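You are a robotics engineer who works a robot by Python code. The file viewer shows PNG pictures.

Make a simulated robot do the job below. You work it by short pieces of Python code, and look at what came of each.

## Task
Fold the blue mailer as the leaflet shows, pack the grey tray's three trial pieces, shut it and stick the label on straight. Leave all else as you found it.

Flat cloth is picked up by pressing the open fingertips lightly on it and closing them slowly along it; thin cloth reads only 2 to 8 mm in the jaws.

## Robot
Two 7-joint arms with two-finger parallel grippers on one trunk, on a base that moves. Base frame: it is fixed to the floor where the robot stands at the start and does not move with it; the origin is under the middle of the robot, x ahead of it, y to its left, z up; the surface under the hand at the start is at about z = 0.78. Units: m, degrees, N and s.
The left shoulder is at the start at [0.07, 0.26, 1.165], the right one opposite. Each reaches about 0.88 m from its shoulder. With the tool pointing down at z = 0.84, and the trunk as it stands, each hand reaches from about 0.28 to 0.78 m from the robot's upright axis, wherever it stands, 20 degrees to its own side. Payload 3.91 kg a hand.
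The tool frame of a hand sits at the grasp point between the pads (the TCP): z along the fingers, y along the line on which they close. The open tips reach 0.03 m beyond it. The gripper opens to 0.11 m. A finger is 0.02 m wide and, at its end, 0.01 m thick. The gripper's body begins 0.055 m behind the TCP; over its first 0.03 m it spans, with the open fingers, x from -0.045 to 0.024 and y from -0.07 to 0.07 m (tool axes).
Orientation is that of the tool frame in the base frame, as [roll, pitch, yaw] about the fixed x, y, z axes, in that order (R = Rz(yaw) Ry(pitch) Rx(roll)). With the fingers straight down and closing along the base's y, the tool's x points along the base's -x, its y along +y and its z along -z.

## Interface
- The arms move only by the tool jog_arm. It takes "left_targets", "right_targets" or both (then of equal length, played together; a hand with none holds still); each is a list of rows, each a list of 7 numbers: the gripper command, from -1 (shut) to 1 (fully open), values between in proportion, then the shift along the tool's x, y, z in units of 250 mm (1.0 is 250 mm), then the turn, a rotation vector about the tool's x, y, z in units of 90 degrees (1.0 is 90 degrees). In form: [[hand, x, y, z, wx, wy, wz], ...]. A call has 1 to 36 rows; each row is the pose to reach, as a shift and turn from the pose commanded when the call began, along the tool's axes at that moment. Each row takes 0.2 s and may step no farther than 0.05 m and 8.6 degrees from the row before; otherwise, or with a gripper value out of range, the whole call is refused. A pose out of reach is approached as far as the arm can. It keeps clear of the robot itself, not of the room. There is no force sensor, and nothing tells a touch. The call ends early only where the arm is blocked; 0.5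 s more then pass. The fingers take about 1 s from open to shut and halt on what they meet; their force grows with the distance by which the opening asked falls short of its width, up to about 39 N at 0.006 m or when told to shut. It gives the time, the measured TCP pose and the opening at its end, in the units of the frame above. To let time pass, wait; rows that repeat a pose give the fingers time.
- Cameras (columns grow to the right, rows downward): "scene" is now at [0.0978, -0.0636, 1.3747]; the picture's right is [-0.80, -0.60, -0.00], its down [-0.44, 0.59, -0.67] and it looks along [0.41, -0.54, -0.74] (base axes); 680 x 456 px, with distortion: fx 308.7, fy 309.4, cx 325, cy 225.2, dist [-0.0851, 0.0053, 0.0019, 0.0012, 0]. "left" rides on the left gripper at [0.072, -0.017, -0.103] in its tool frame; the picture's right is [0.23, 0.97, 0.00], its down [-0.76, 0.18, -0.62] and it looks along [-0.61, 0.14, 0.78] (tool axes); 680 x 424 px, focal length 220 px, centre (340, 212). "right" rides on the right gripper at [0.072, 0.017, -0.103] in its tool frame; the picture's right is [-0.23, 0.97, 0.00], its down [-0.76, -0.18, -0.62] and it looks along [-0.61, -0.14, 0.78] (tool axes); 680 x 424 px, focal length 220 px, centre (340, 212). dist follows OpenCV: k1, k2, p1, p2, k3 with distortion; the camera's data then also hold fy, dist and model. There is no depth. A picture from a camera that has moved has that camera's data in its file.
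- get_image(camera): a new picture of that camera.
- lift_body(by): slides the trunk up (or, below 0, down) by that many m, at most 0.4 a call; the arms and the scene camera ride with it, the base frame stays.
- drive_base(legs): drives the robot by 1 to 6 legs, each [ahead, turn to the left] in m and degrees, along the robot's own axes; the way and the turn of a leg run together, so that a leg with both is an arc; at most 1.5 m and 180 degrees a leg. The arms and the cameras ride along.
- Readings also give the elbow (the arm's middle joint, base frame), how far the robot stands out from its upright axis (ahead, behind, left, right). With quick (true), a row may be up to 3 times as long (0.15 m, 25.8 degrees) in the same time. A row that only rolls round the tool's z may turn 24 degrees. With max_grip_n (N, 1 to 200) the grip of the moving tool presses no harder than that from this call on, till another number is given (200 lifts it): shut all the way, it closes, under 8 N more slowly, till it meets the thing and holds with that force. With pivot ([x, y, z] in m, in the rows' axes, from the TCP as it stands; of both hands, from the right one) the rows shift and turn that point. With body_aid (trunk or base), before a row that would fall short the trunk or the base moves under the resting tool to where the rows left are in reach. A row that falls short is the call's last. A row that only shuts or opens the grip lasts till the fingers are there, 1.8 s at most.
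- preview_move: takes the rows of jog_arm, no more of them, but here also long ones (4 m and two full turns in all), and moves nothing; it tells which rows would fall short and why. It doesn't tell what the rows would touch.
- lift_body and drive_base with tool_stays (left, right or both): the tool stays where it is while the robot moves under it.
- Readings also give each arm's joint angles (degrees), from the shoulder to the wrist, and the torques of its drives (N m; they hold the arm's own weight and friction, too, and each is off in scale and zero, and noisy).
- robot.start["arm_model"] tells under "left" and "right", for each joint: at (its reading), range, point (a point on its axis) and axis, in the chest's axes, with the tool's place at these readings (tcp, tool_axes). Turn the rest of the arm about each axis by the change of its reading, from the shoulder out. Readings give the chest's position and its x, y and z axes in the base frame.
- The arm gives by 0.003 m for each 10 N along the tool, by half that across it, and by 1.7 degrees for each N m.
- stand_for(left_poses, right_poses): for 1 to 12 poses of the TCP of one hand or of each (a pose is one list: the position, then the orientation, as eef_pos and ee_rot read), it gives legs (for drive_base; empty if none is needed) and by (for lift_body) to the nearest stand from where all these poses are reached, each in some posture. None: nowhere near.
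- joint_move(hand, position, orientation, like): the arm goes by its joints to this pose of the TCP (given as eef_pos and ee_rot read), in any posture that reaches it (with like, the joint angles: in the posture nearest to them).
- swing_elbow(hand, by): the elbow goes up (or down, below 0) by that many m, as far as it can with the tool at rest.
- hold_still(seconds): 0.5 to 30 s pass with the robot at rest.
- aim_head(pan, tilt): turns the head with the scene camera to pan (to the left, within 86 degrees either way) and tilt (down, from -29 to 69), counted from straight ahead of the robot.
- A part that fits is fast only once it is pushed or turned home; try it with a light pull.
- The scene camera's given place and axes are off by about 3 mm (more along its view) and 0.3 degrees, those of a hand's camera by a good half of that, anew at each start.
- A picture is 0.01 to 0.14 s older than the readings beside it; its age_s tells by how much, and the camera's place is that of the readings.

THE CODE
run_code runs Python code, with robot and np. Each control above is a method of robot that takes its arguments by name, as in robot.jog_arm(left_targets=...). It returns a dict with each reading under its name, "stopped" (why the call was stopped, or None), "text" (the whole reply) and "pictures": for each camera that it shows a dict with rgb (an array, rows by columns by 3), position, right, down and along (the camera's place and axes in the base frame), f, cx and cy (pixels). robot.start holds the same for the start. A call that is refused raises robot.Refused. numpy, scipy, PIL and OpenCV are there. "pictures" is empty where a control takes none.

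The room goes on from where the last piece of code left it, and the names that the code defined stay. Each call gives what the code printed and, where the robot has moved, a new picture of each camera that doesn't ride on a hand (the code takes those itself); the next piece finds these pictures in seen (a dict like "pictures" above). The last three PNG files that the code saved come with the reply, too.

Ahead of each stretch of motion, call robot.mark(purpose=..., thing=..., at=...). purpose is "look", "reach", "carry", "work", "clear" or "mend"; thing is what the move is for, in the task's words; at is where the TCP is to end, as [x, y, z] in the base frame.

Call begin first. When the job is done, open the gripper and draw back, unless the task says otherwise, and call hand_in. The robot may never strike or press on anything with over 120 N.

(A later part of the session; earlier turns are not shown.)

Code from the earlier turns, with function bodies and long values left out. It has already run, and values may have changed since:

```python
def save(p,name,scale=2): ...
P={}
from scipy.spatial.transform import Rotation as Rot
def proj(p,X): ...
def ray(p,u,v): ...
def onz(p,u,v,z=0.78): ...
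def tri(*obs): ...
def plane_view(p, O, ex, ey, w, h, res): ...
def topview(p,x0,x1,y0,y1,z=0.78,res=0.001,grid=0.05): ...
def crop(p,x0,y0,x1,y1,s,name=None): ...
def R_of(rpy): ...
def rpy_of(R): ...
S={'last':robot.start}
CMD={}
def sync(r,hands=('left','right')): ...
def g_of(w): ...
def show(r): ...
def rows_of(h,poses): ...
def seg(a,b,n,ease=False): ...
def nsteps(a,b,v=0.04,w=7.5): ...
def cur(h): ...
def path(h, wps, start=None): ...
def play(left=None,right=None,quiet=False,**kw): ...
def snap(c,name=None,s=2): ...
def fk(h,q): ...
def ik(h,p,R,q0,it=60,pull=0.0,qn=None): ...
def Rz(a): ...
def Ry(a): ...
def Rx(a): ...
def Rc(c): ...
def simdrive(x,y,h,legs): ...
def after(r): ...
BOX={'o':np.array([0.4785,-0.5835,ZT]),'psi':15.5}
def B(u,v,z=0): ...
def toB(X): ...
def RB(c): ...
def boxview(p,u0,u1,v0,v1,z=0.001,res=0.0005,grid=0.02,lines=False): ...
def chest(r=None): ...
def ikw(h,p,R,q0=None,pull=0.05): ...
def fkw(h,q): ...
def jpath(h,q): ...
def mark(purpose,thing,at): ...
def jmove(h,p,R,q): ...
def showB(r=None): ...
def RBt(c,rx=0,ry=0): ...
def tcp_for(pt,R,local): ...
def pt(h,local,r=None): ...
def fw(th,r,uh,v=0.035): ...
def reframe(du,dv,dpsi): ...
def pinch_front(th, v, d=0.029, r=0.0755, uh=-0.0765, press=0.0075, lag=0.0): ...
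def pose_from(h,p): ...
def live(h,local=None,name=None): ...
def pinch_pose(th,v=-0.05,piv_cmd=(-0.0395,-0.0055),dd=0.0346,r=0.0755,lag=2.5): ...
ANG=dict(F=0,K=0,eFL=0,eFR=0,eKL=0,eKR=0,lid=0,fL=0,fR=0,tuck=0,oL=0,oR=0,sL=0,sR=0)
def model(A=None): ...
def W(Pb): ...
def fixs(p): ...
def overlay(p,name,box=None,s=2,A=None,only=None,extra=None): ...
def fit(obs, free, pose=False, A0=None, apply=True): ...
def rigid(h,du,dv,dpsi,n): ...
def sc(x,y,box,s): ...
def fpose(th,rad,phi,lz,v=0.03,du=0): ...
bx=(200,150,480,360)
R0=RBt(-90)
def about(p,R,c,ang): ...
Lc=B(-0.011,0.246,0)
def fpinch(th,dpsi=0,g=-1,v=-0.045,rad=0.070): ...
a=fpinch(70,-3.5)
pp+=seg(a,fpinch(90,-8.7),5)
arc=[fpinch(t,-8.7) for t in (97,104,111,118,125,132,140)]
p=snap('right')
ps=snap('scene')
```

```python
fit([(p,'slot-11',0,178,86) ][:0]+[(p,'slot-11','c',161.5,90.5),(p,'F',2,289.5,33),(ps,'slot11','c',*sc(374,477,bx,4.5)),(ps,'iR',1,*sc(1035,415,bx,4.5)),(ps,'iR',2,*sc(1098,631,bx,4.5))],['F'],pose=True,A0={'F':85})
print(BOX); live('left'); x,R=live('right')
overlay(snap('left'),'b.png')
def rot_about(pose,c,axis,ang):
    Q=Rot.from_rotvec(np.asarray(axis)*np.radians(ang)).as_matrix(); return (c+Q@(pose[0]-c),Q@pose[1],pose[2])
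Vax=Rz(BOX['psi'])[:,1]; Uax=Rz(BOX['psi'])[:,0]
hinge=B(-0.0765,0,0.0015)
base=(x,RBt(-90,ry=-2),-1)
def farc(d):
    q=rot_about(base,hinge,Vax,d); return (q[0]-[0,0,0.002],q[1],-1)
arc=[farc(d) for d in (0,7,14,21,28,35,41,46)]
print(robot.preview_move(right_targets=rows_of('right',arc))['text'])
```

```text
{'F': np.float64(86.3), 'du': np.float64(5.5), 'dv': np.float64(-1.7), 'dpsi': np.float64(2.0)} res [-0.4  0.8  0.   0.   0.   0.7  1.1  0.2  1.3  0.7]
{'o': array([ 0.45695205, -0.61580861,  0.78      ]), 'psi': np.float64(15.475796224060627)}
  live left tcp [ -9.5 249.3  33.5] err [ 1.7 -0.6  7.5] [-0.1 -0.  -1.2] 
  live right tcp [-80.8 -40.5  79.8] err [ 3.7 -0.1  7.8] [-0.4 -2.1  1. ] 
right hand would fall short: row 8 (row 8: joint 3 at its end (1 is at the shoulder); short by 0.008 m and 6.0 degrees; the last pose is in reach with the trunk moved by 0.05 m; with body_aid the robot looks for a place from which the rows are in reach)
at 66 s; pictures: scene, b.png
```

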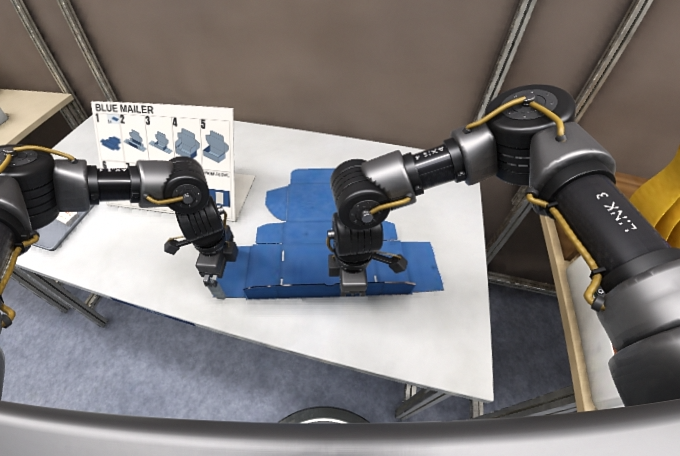

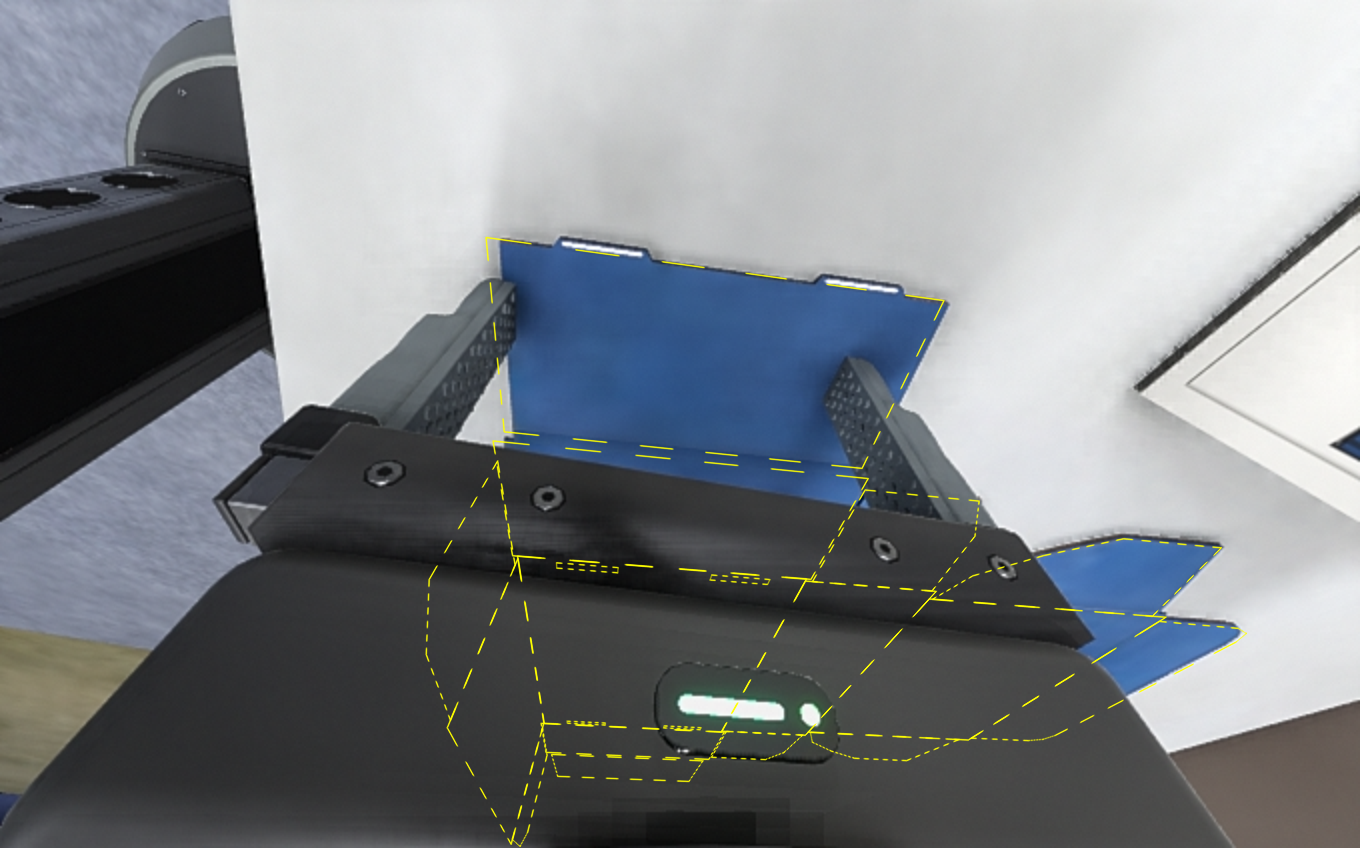

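```python
mark("work","front wall of the blue mailer",arc[-2][0])
r=play(right=arc[:-1]); p=snap('right'); P['r16']=p; live('right'); overlay(p,'a.png',A={'F':127})
pp=[farc(d) for d in (34,27,20,13,6)]
o=farc(0); 
pp+=[(o[0],o[1],g_of(0.03)),(o[0]+[0,0,0.004]-0.004*Uax,o[1],g_of(0.06)),(o[0]+[0,0,0.008]-0.008*Uax,o[1],g_of(0.08)),(o[0]+[0,0,0.012]-0.008*Uax,o[1],g_of(0.08))]
mark("clear","front wall of the blue mailer",pp[-1][0])
r=play(right=pp); p=snap('right'); P['r17']=p; overlay(p,'b.png',A={'F':80})
ps=snap('scene'); overlay(ps,'c.png',(200,150,480,360),4.5,A={'F':80})
```

```text
t 67.7 stopped None
  left [0.38, -0.3801, 0.813] [-180.0, 0.0, 100.3] w 0.1098 err mm [ 0.6 -2.1  7. ] deg [-0.   0.  -0.9]
     q [80.0, 30.8, -110.3, 95.6, -65.4, -10.9, 60.8] tq [19.26, 1.34, 4.15, -0.92, 0.64, -0.82, 0.59] elb [0.2484, -0.2113, 1.178]
  right [0.4394, -0.6634, 0.8442] [142.4, 0.1, -74.8] w 0.0023 err mm [-1.  -1.   2.8] deg [ 0.5 -1.3 -0.3]
     q [83.3, -17.1, -147.0, 41.4, -66.8, 67.3, 55.1] tq [24.36, -1.98, 1.31, -2.73, -0.29, -0.26, -0.05] elb [0.3984, -0.7565, 1.1802]
  base [-0.0446, -0.7253, 13.4] chest [-0.0448, -0.724, 1.248] out [0.665, 0.284, 0.506, 0.332]
  live right tcp [-27.5 -40.6  64.4] err [ 0.9 -0.2  3. ] [ 0.  -1.4 -0.1] 
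t 69.8 stopped None
  left [0.3801, -0.3801, 0.813] [180.0, 0.0, 100.4] w 0.1098 err mm [ 0.7 -2.1  7. ] deg [-0.  -0.  -0.8]
     q [80.2, 30.9, -110.2, 96.0, -65.7, -10.8, 61.2] tq [19.13, 1.58, 4.33, -0.47, 0.53, -0.75, 0.53] elb [0.247, -0.2136, 1.1758]
  right [0.3806, -0.6794, 0.8668] [-176.7, -0.2, -74.8] w 0.0801 err mm [-1.6 -0.9 -3. ] deg [ 0.2 -1.3 -0.3]
     q [88.8, 4.9, -113.8, 108.0, -68.2, -11.6, 100.0] tq [24.59, -0.64, 7.76, 1.45, 0.08, -0.18, -0.02] elb [0.4573, -0.8779, 1.2247]
  base [-0.0446, -0.7253, 13.4] chest [-0.0453, -0.7254, 1.2455] out [0.563, 0.284, 0.506, 0.338]
at 70 s; pictures: scene, a.png, b.png, c.png
```

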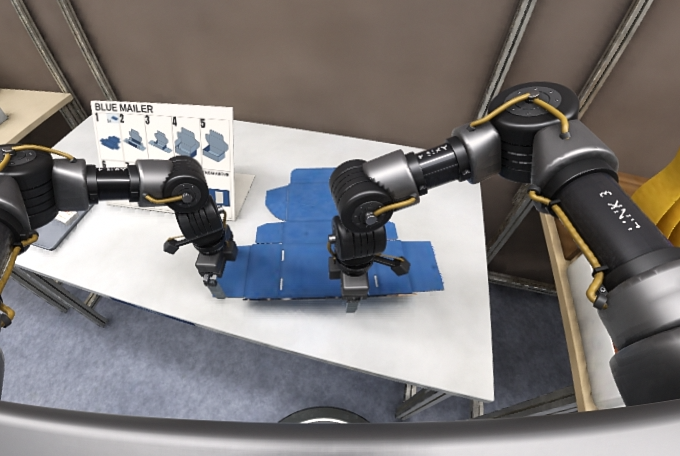

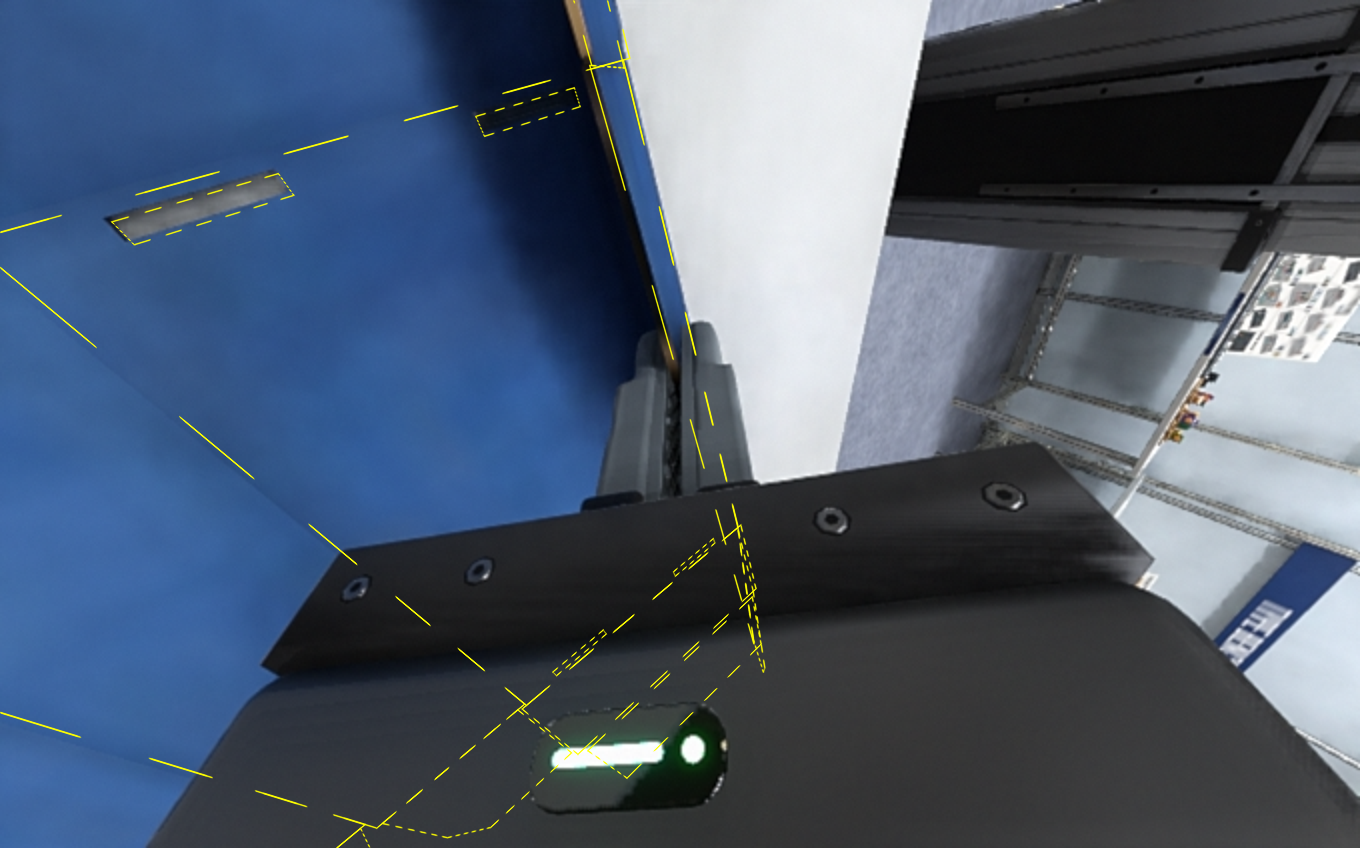

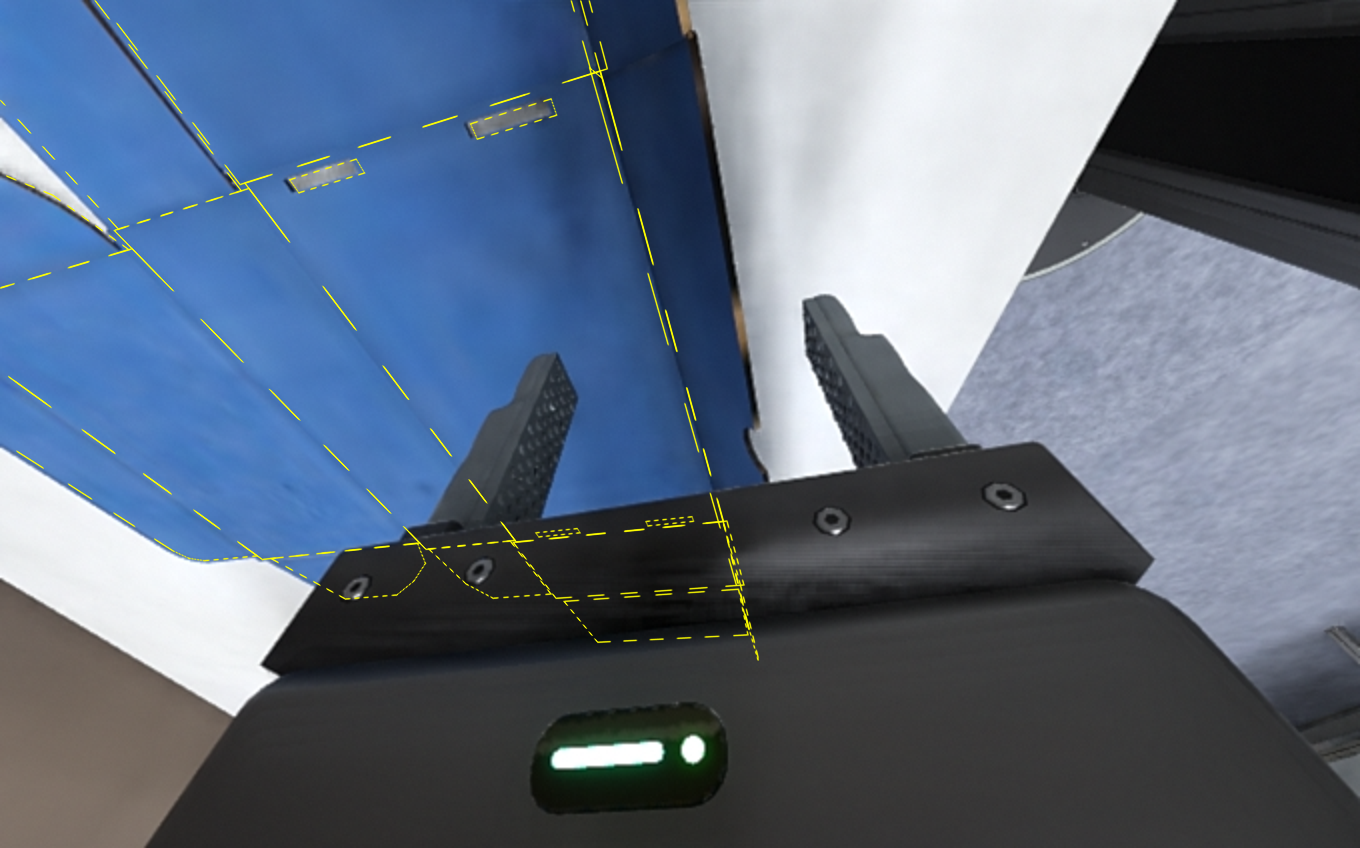

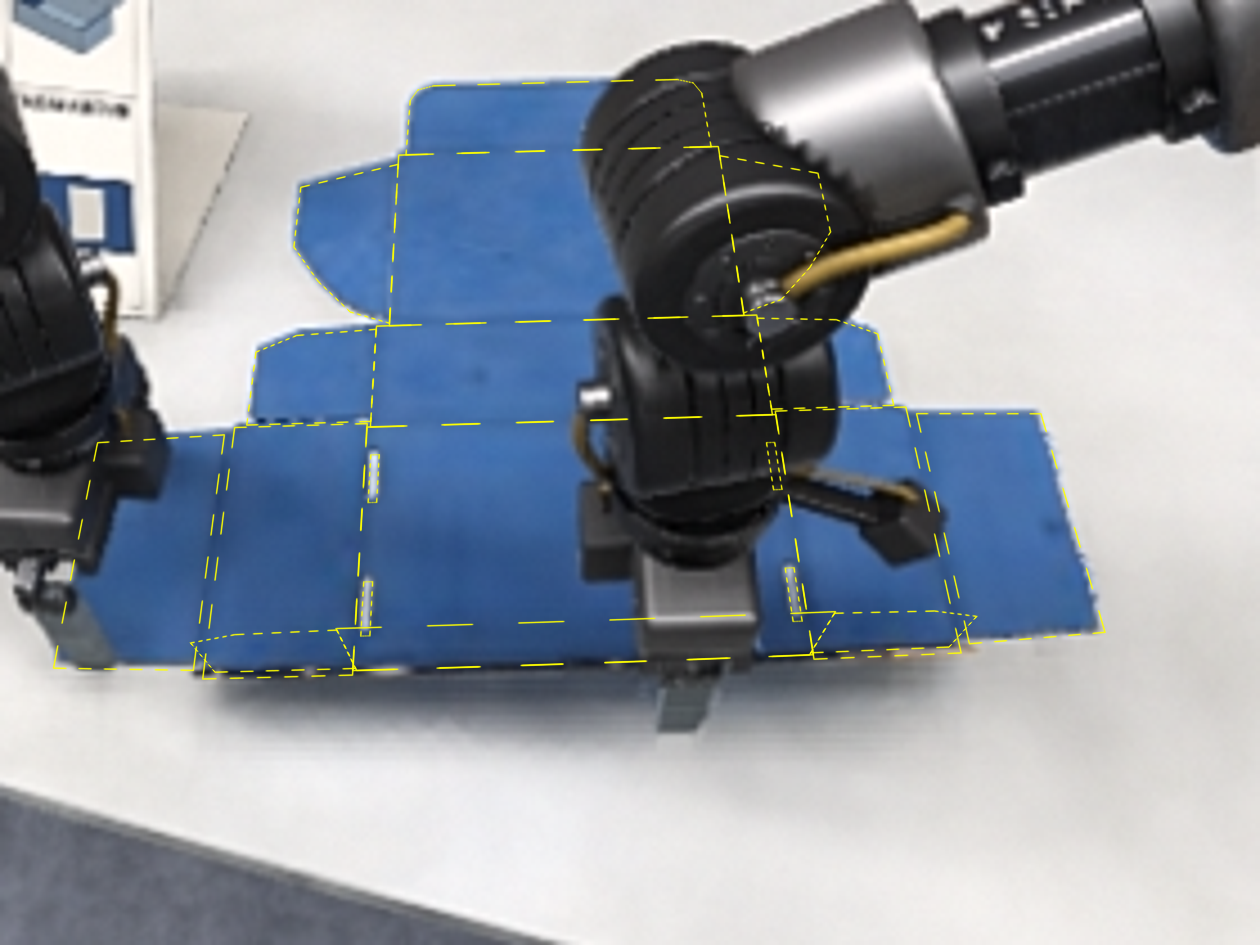

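```python
p=P['r17']
fit([(p,'slot-1-1','c',255,59),(p,'slot-11','c',162.5,88),(p,'F',2,344,17)],['F'],pose=True,A0={'F':60},apply=False)
p=snap('right'); P['r18']=p; overlay(p,'b.png',A={'F':61},box=(200,0,450,250),s=4)
r=robot.get_image(camera='right')
```

```text
{'F': np.float64(63.1), 'du': np.float64(0.1), 'dv': np.float64(-0.1), 'dpsi': np.float64(0.2)} res [ 0.2  0.1 -0.2  0.  -0.  -0. ]
at 70 s; pictures: b.png
```

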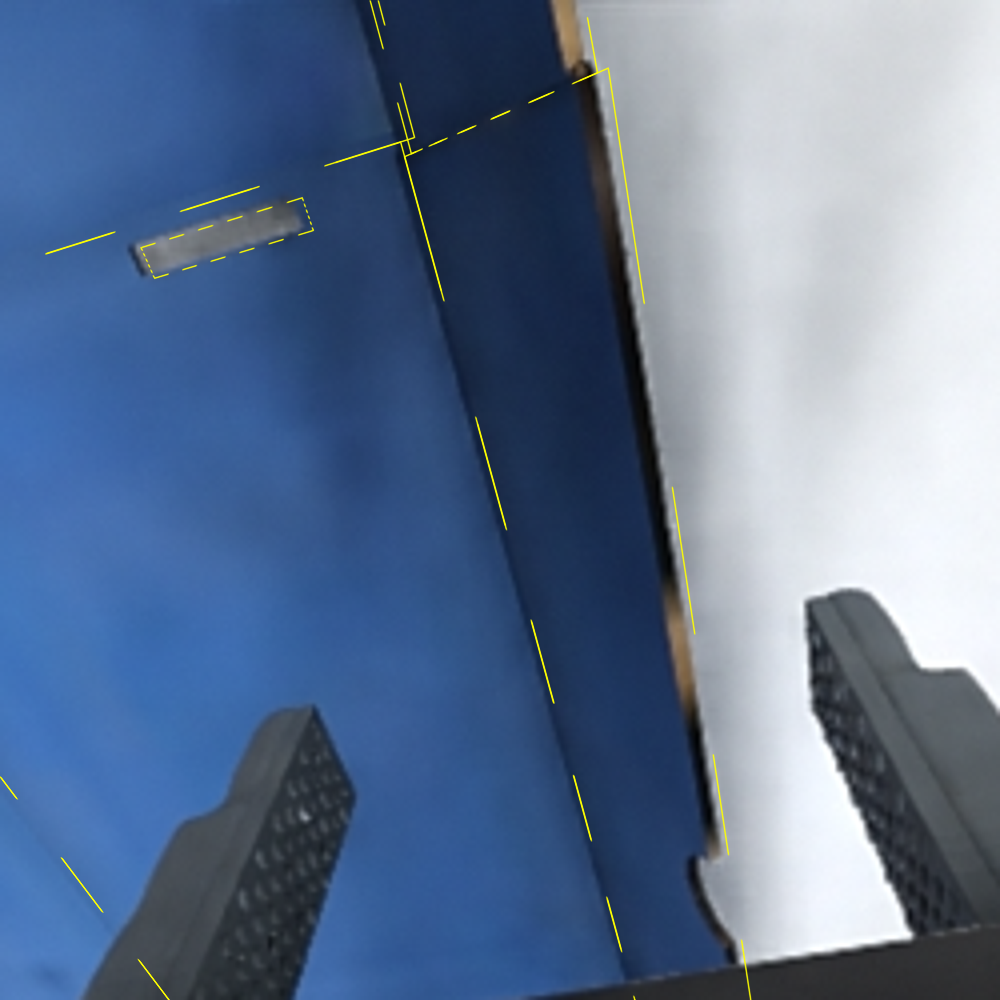

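```python
ANG['F']=63
ROB=S['last']['robot x, y, heading']
def toR(X): 
    r=S['last']['robot x, y, heading']; return Rz(-r[2])@(np.asarray(X)-[r[0],r[1],0])
print('box in robot frame',toR(BOX['o']),BOX['psi'])
print('leg foot',toR(onz(P['s4'],398,417,0.0)),toR(onz(P['s4'],478,402,0.75)))
def frame(z,x):
    z=np.asarray(z,float); z=z/np.linalg.norm(z); x=np.asarray(x,float); x=x-(x@z)*z; x/=np.linalg.norm(x)
    return Rz(BOX['psi'])@np.array([x,np.cross(z,x),z]).T
cs=lambda a:(np.cos(np.radians(a)),np.sin(np.radians(a)))
def flap_grasp(thK,lid,phi,d=0.055,e=0.058,sv=-1,comp=0.0):
    c,s=cs(thK); o=np.array([0.0765,0,0.0015])+(0.0755-comp)*np.array([c,0,s])
    c,s=cs(thK+lid); er=np.array([c,0,s]); n=np.array([-s,0,c])
    c,s=cs(phi); ee=sv*np.array([0,1,0])*c+n*s; nn=n*c-sv*np.array([0,1,0])*s
    p=o+d*er+sv*0.110*np.array([0,1,0])+e*ee-0.001*nn
    return B(*p),frame(-ee,er)
def liftpose(al,u=0.237):
    R=RBt(0,rx=-al); return tcp_for(B(u,-0.067,0.0),R,[0,-0.058,0.03]),R
def track(h,poses,q0,shift=np.zeros(3),pull=0.1,verbose=True):
    q=np.array(q0,float); out=[]
    for p,R in [x[:2] for x in poses]:
        q,e=ikw(h,np.asarray(p)-shift,R,q,pull=pull); out.append((q,e))
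        if verbose: print('   ',np.round(q).astype(int),round(e,3))
    return out
hd=Rz(ROB[2])[:,0]
print(np.round(liftpose(20)[1][:,1],2), np.round(toB(liftpose(20)[0]),3))
for fwd,dz in ((0.08,0),(0.08,-0.05),(0.11,0)):
    print(fwd,dz)
    ps_=[liftpose(0),liftpose(25)]+[flap_grasp(*a) for a in ((0,0,40),(20,0,35),(45,0,20),(70,0,8),(90,0,0),(115,0,-10),(140,-5,-22),(160,-15,-32),(174,-30,-38))]
    track('right',ps_,[88,5,-114,70,-68,0,0],shift=fwd*hd+[0,0,dz])
```

```text
box in robot frame [ 0.51327214 -0.00972305  0.78      ] 15.475796224060627
leg foot [ 0.26220914 -0.29925772  0.        ] [ 0.2142899  -0.31404918  0.75      ]
[ 0.25 -0.91  0.34] [ 0.237 -0.111  0.048]
0.08 0
    [  77  -12 -147   18  -51   43  -39] 0.003
    [  78  -21 -147   18  -75   31  -43] 0.059
    [ 69  15 -99  29 -49  50 -68] 0.0
    [ 58  33 -71  64 -45  25 -79] 0.0
    [ 49  40 -68  73 -30  37 -96] 0.0
    [  48   43  -74   76  -17   51 -116] 0.0
    [  53   45  -88   78   -6   59 -130] 0.0
    [  65   46 -111   83    8   60 -150] 0.0
    [  78   43 -133   90   11   53 -171] 0.0
    [  85   35 -147   90   18   48 -172] 0.026
    [  86   31 -147   89   12   48 -172] 0.029
0.08 -0.05
    [  85   -9 -137   27  -59   37  -43] 0.0
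    [  89  -18 -147   38  -71   32  -32] 0.048
    [  75   24 -104   50  -38   45  -52] 0.0
    [ 69  38 -88  74 -32  27 -63] 0.0
    [ 59  45 -81  82 -16  35 -83] 0.0
    [  55   48  -83   84   -7   48 -105] 0.0
    [  58   49  -90   86   -2   55 -123] 0.0
    [  69   50 -108   91    3   57 -149] 0.0
    [  82   48 -126   97    1   51 -172] 0.0
    [  93   38 -147   99   13   45 -172] 0.021
    [  94   34 -147   98    8   45 -172] 0.023
0.11 0
    [  79   -4 -119   32  -65   17  -49] 0.0
    [  82  -19 -147   32  -72   28  -34] 0.034
    [  69   26 -101   53  -37   41  -55] 0.0
    [ 62  39 -87  76 -29  25 -66] 0.0
    [ 52  45 -82  82 -13  35 -87] 0.0
    [  50   47  -84   83   -4   48 -109] 0.0
    [  54   49  -93   85    2   55 -128] 0.0
    [  65   49 -113   90    7   57 -153] 0.0
    [  81   44 -139   96   14   49 -172] 0.0
    [  85   36 -147   95   16   45 -172] 0.04
    [  87   33 -147   95   10   44 -172] 0.042
at 70 s; pictures: none, as the robot has not moved
```

```python
def pad(pp,n): return list(pp)+[pp[-1]]*(n-len(pp))
def fgrasp(base_ang,wall_rel,v=-0.06,rad=0.070,du=0,g=-1):
    c,s=cs(base_ang); o=np.array([0.0765-0.153*c+du,v,0.0015+0.153*s])
    t=base_ang+wall_rel; c,s=cs(t)
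    return (B(*(o+rad*np.array([-c,0,s])+0.001*np.array([-s,0,-c]))),RBt(-90,ry=t-90),g)
a=fgrasp(0,66)
Rp=seg(cur('right'),(a[0],a[1],g_of(0.03)),4)+[a]*3
Lp=[cur('left')]*6+path('left',[(B(-0.005,0.248,0.05),None,None,0.03)])
Rp=pad(Rp,len(Lp)+1)
b=fgrasp(0,70,du=-0.04)
Rp+=seg(a,b,4,ease=True)
Lp+=path('left',[(B(0.03,0.17,0.075),RB(90),g_of(0.06),0.035),(B(0.077,0.075,0.055),RB(90),g_of(0.03),0.035)],start=Lp[-1])
print(len(Lp),len(Rp),robot.preview_move(left_targets=rows_of('left',pad(Lp,max(len(Lp),len(Rp)))),right_targets=rows_of('right',pad(Rp,max(len(Lp),len(Rp)))))['text'])
track('right',[fgrasp(*x,du=-0.04) for x in ((0,70),(20,62),(40,52),(60,45))],S['last']['right_joint angles'])
mark("work","blue mailer",b[0])
r=play(left=Lp,right=Rp); reframe(-0.04,0,0)
p=snap('right'); overlay(p,'a.png',A={'F':68}); pl=snap('left'); overlay(pl,'b.png',A={'F':68})
```

```text
14 12 every row is in reach
    [  88   -4 -126  125  -73  -38  128] 0.0
    [  96    5 -117  122  -67  -16  112] 0.0
    [ 101    9 -113  111  -66    5   99] 0.0
    [ 105    5 -117   88  -67   30   80] 0.0
t 73.9 stopped None
  left [0.5116, -0.5234, 0.8331] [180.0, 0.1, 105.5] w 0.0299 err mm [ 0.5 -0.4 -1.9] deg [-0.1 -0.   0. ]
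     q [81.1, 0.7, -107.7, 58.0, -70.1, 1.6, 61.1] tq [31.11, -0.6, 7.43, -0.22, 0.04, -0.08, 0.21] elb [0.3304, -0.3931, 1.1791]
  right [0.3383, -0.7118, 0.8467] [-157.8, -0.1, -74.6] w 0.0026 err mm [ 1.6 -0.4 -0.2] deg [ 0.5 -2.1 -0.1]
     q [87.9, -6.3, -128.2, 125.2, -74.5, -40.1, 132.1] tq [15.49, -1.24, 4.72, 4.32, 0.88, 0.25, -0.26] elb [0.4314, -0.8107, 1.2121]
  base [-0.0446, -0.7253, 13.4] chest [-0.0431, -0.724, 1.2453] out [0.642, 0.284, 0.325, 0.323]
at 74 s; pictures: scene, a.png, b.png
```

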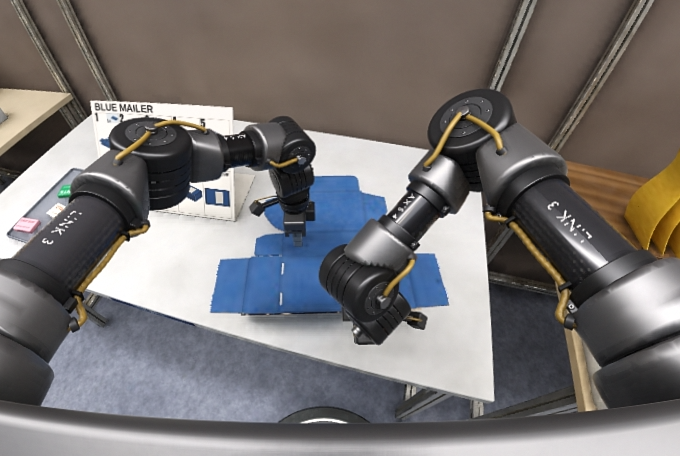

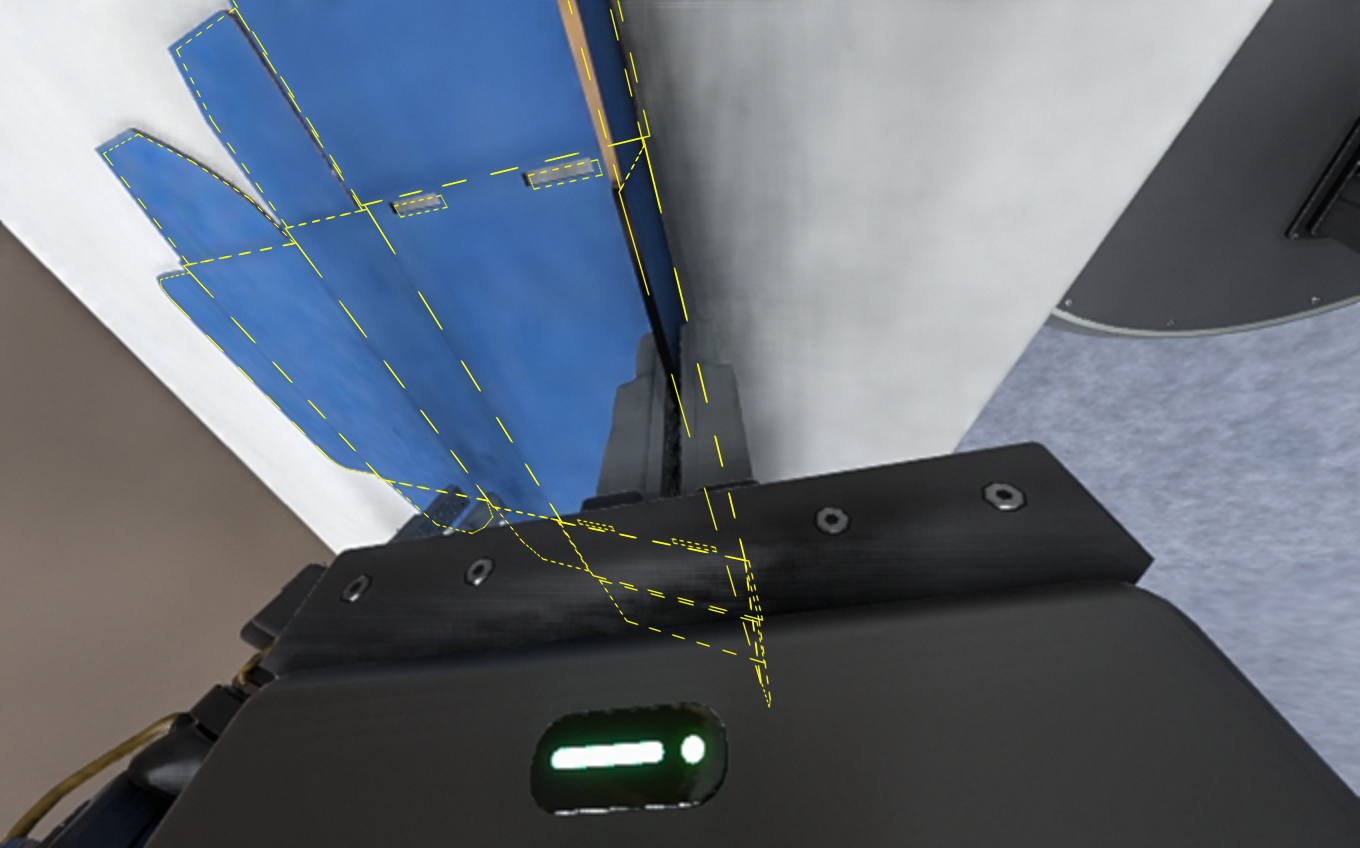

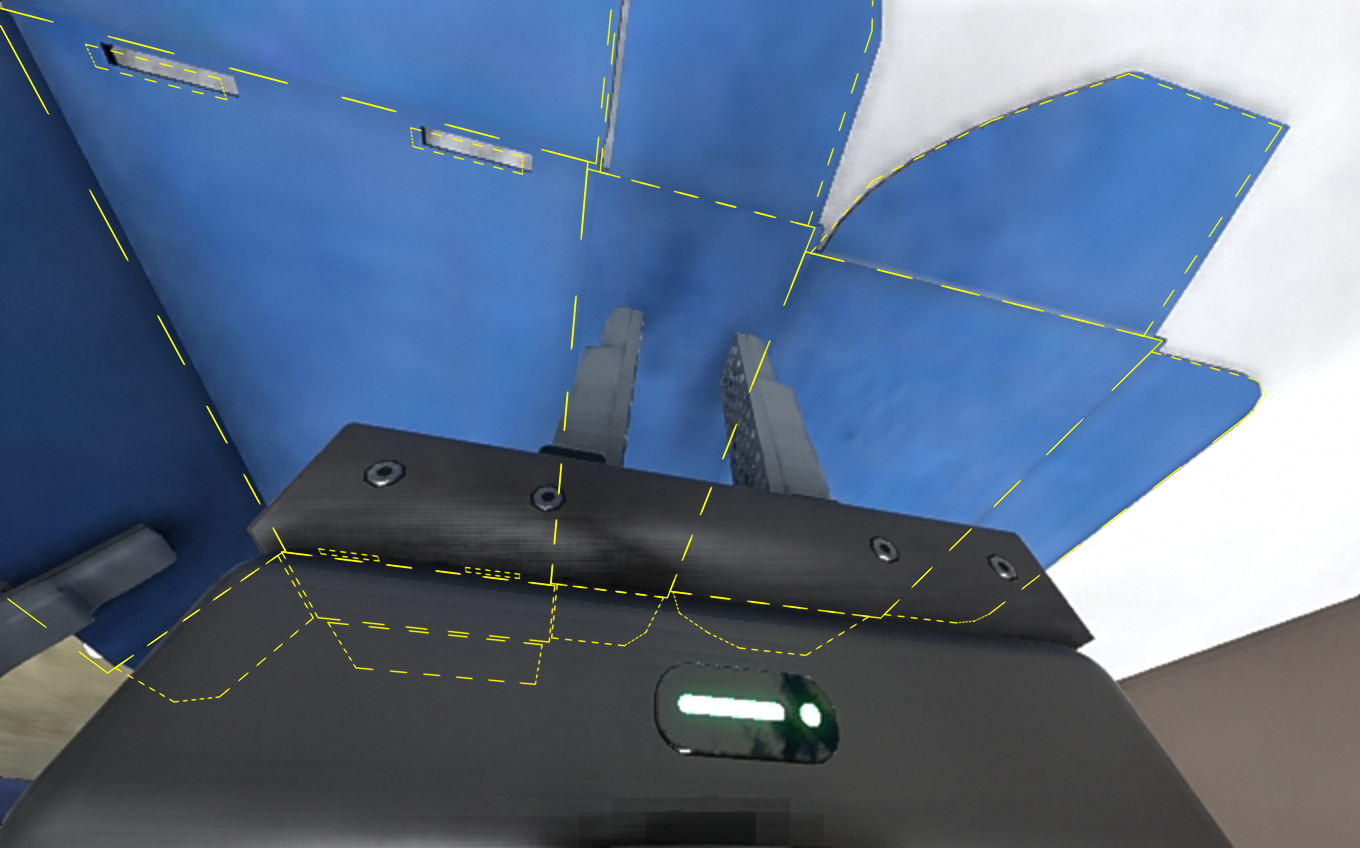

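```python
reframe(0.002,-0.0005,-0.2)
x,R=live('right'); CMD['right']=(x,R)
x,R=live('left'); CMD['left']=(x,R)
print(toB(CMD['right'][0]),toB(fgrasp(0,68)[0]))
Lp=path('left',[(B(0.114,0.075,0.038),RB(90),None,0.02),(B(0.114,0.075,0.0275),None,None,0.006)])
d0=toB(CMD['right'][0])-toB(fgrasp(0,68)[0])
vv=toB(CMD['right'][0])[1]
rad=np.hypot(toB(CMD['right'][0])[0]+0.0765,toB(CMD['right'][0])[2]-0.0015); print(rad)
up=[fgrasp(b_,w_,v=vv,rad=rad) for b_,w_ in ((3,68),(10,66),(19,63),(29,59),(39,55),(49,51),(57,48),(62,46))]
mark("work","back wall of the blue mailer",up[-1][0])
r=play(left=Lp,right=[cur('right')]*len(Lp)+up)
p=snap('left','l20'); ps=snap('scene')
```

```text
live right tcp [-103.2  -60.5   66.7] err [-0.1 -0.6 -0.2] [-0.3 -2.  -0.1] 
  live left tcp [114.2  75.8  54.6] err [-0.6 -0.1 -0.4] [-0.2 -0.1 -0.1] 
[-0.10322869 -0.0604891   0.06669107] [-0.10364965 -0.06        0.06602826]
0.07045777379340153
t 76.6 stopped None
  left [0.5111, -0.5244, 0.8138] [-179.8, -0.2, 105.4] w 0.0299 err mm [ 0.4 -0.4  6.3] deg [0.1 0.2 0.1]
     q [78.6, -0.8, -109.1, 53.9, -68.3, 1.7, 59.0] tq [22.51, -2.19, 3.36, -0.26, -0.04, 0.31, -0.03] elb [0.3308, -0.4026, 1.1667]
  right [0.4619, -0.6798, 0.9814] [160.4, 0.2, -74.6] w 0.0026 err mm [ 0.9 -1.7 -2.5] deg [-0.2  1.6  0.1]
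     q [102.0, 3.0, -117.1, 79.3, -72.0, 35.5, 72.3] tq [29.19, 0.5, 6.54, -3.48, 0.23, -0.96, 0.21] elb [0.4477, -0.8664, 1.313]
  base [-0.0446, -0.7253, 13.4] chest [-0.045, -0.7241, 1.2497] out [0.642, 0.284, 0.323, 0.331]
at 77 s; pictures: scene, l20.png
```

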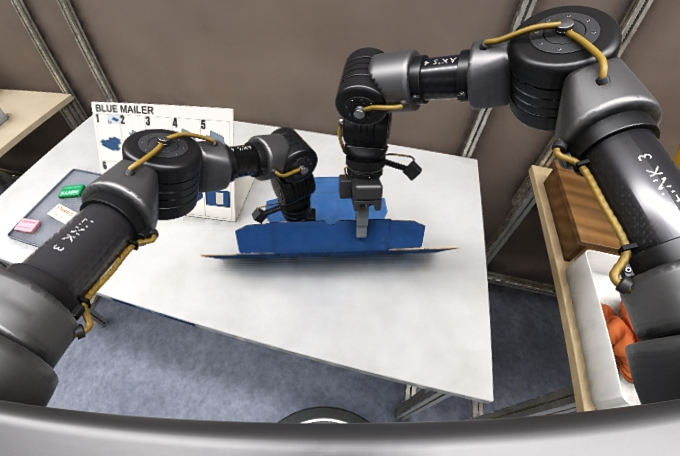

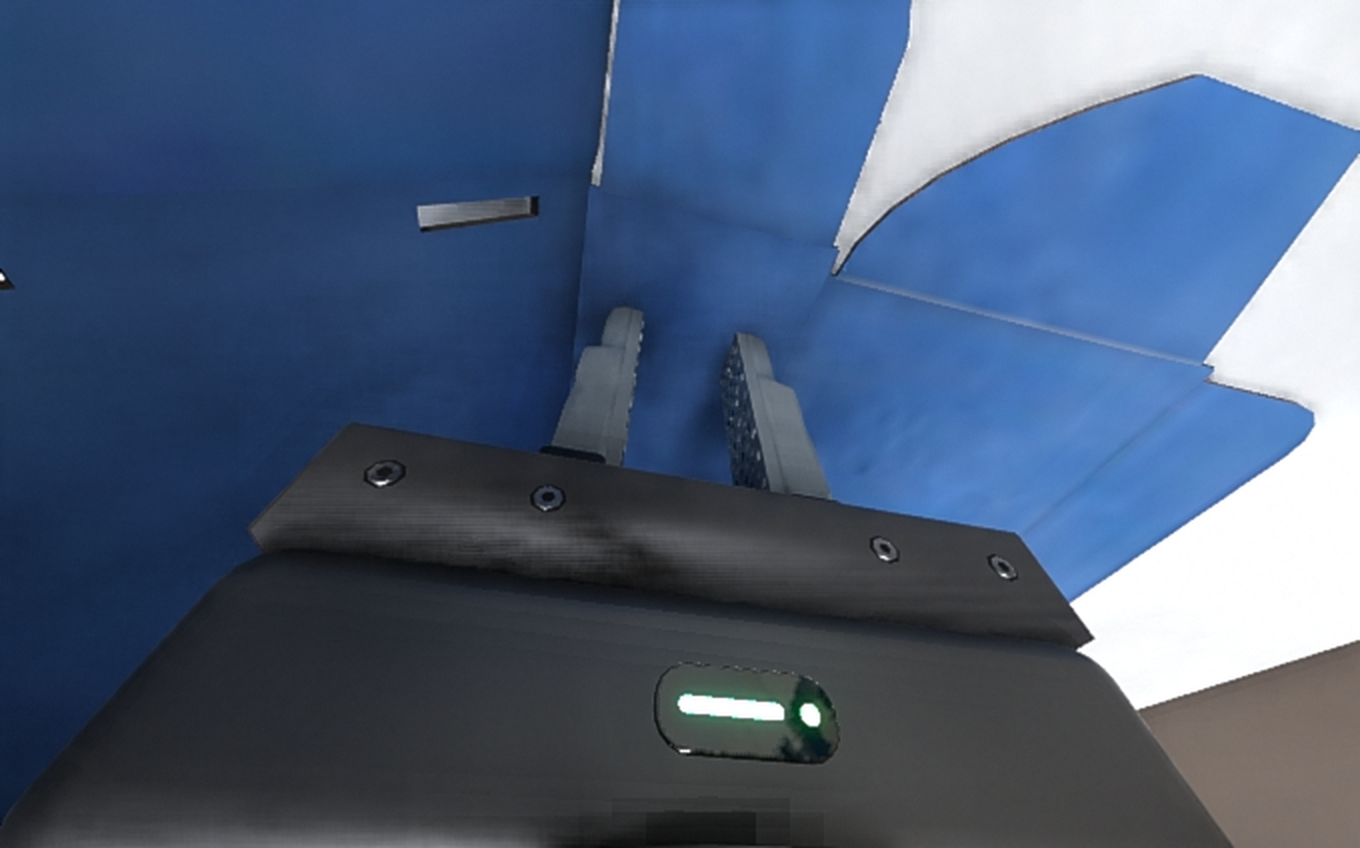

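```python
dn=[fgrasp(b_,w_,v=vv,rad=rad) for b_,w_ in ((55,49),(46,53),(38,57),(32,60))]
Lp=[cur('left')]*4+path('left',[(B(0.112,0.08,0.065),None,None,0.02),(B(0.07,0.20,0.115),None,g_of(0.07),0.045),(B(0.02,0.25,0.115),None,g_of(0.10),0.04)])
Rp=pad(dn,len(Lp)-2)+[fgrasp(b_,w_,v=vv,rad=rad) for b_,w_ in ((25,62),(16,64),(8,65),(2,66),(0,66))]
Lp+=path('left',[(B(0.0,0.252,0.075),None,None,0.022),(B(0.0,0.252,0.045),None,None,0.02)],start=Lp[-1])
mark("work","blue mailer",Rp[-1][0])
r=play(left=Lp,right=Rp)
pl=snap('left'); overlay(pl,'a.png',A={'K':25}); p=snap('right'); overlay(p,'b.png',A={'K':25})
```

```text
t 80.3 stopped None
  left [0.3546, -0.3839, 0.8262] [180.0, -0.2, 105.3] w 0.0999 err mm [ 0.5 -0.6  1.2] deg [0.2 0.1 0. ]
     q [83.8, 32.2, -113.9, 104.5, -65.0, -11.7, 72.8] tq [25.71, 0.19, 8.42, 1.01, 0.03, -0.04, 0.06] elb [0.2464, -0.2037, 1.1963]
  right [0.3319, -0.7129, 0.8454] [-155.8, 0.3, -74.9] w 0.0026 err mm [-2.2 -0.2 -0.1] deg [ 0.3 -0.1 -0.2]
     q [87.9, -8.5, -129.5, 126.8, -77.2, -42.3, 138.1] tq [14.46, -1.11, 3.94, 2.01, 0.83, 0.14, -0.25] elb [0.4264, -0.7989, 1.2089]
  base [-0.0446, -0.7253, 13.4] chest [-0.0447, -0.7237, 1.2423] out [0.538, 0.284, 0.514, 0.325]
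at 80 s; pictures: scene, a.png, b.png
```

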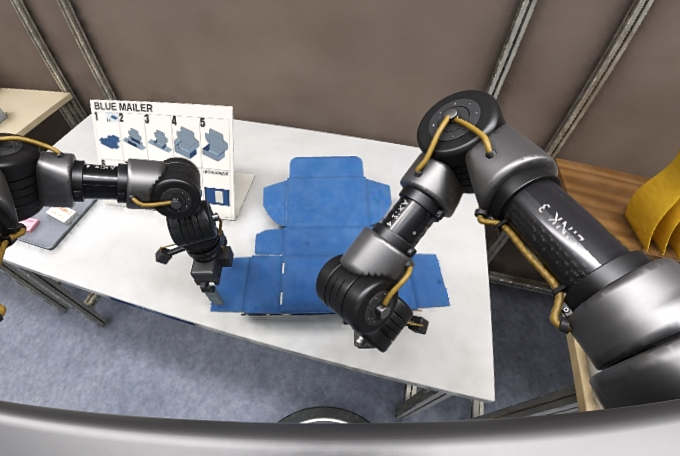

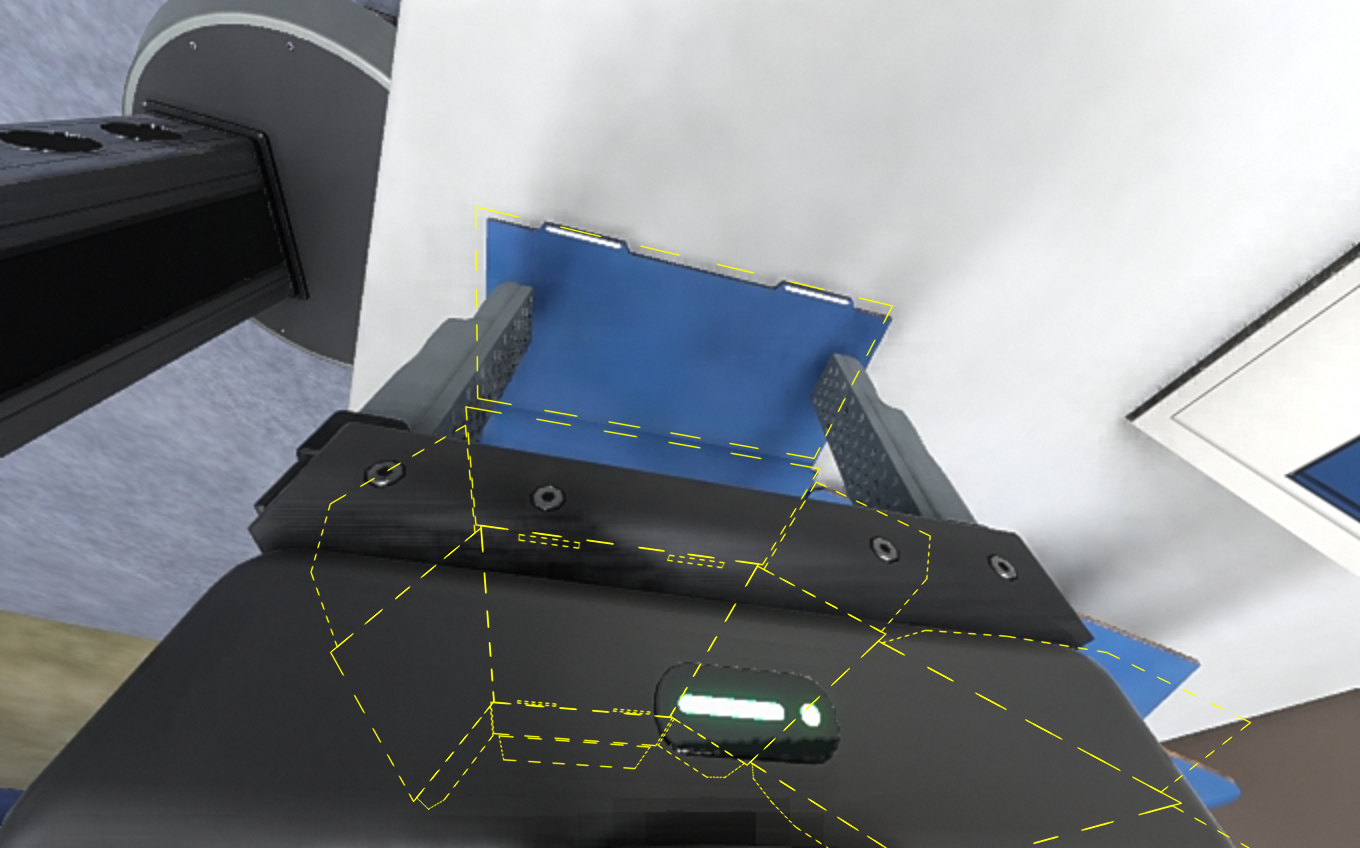

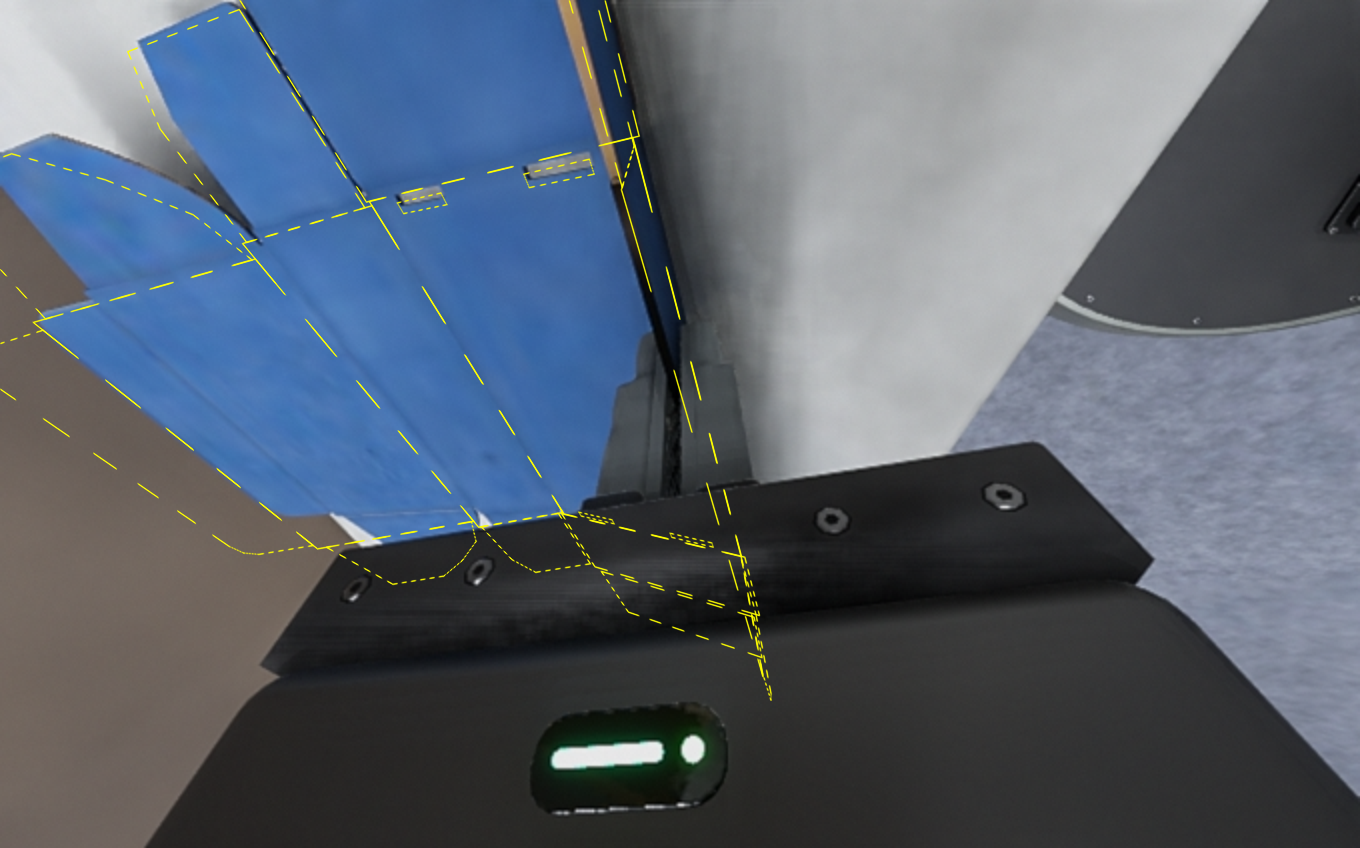

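```python
ps=snap('scene'); crop(ps,200,130,480,340,4.5,'a.png')
fit([(p,'slot-1-1','c',279.5,83),(p,'slot-11','c',210,97.5),(p,'eKR',2,69.5,21),(p,'fR',3,25,67),(pl,'fL',4,599.5,332),(pl,'iL',1,445.5,160),(pl,'iL',2,243.5,110)],['K','lid'],pose=True,A0={'K':18})
overlay(p,'b.png'); overlay(ps,'c.png',(200,130,480,340),4.5)
def flap_grasp(thK,lid,phi,d=0.048,e=0.048,sv=-1,comp=0.0,g=-1,back=0.0):
    c,s=cs(thK); o=np.array([0.0765,0,0.0015])+(0.0755-comp)*np.array([c,0,s])
    c,s=cs(thK+lid); er=np.array([c,0,s]); n=np.array([-s,0,c])
    c,s=cs(phi); ee=sv*np.array([0,1,0])*c+n*s; nn=n*c-sv*np.array([0,1,0])*s
    p=o+d*er+sv*0.110*np.array([0,1,0])+(e+back)*ee-0.001*nn
    return B(*p),frame(-ee,-er),g
KEY=((18,-1,28),(45,0,20),(70,0,8),(90,0,0),(115,0,-10),(140,-5,-20),(160,-15,-30),(174,-30,-36))
track('right',[flap_grasp(*a) for a in KEY],[70,25,-90,70,-50,30,120]);
```

```text
{'K': np.float64(16.7), 'lid': np.float64(0.4), 'du': np.float64(0.1), 'dv': np.float64(-3.0), 'dpsi': np.float64(-0.6)} res [-1.5 -0.5 -1.3 -0.3 -0.2 -2.8  0.4 -0.5  0.7 -0.2  1.2 -1.9 -1.1 -2. ]
    [ 65  22 -88  35 -39  51 102] 0.0
    [ 53  35 -70  62 -31  41  82] 0.0
    [ 51  38 -72  65 -24  55  60] 0.0
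    [ 52  40 -78  67 -21  62  41] 0.0
    [ 58  42 -90  73 -20  64  15] 0.0
    [ 63  43 -98  80 -26  56 -10] 0.0
    [ 65  42 -98  83 -37  47 -24] 0.0
    [ 65  39 -97  79 -46  45 -29] 0.0
at 80 s; pictures: a.png, b.png, c.png
```

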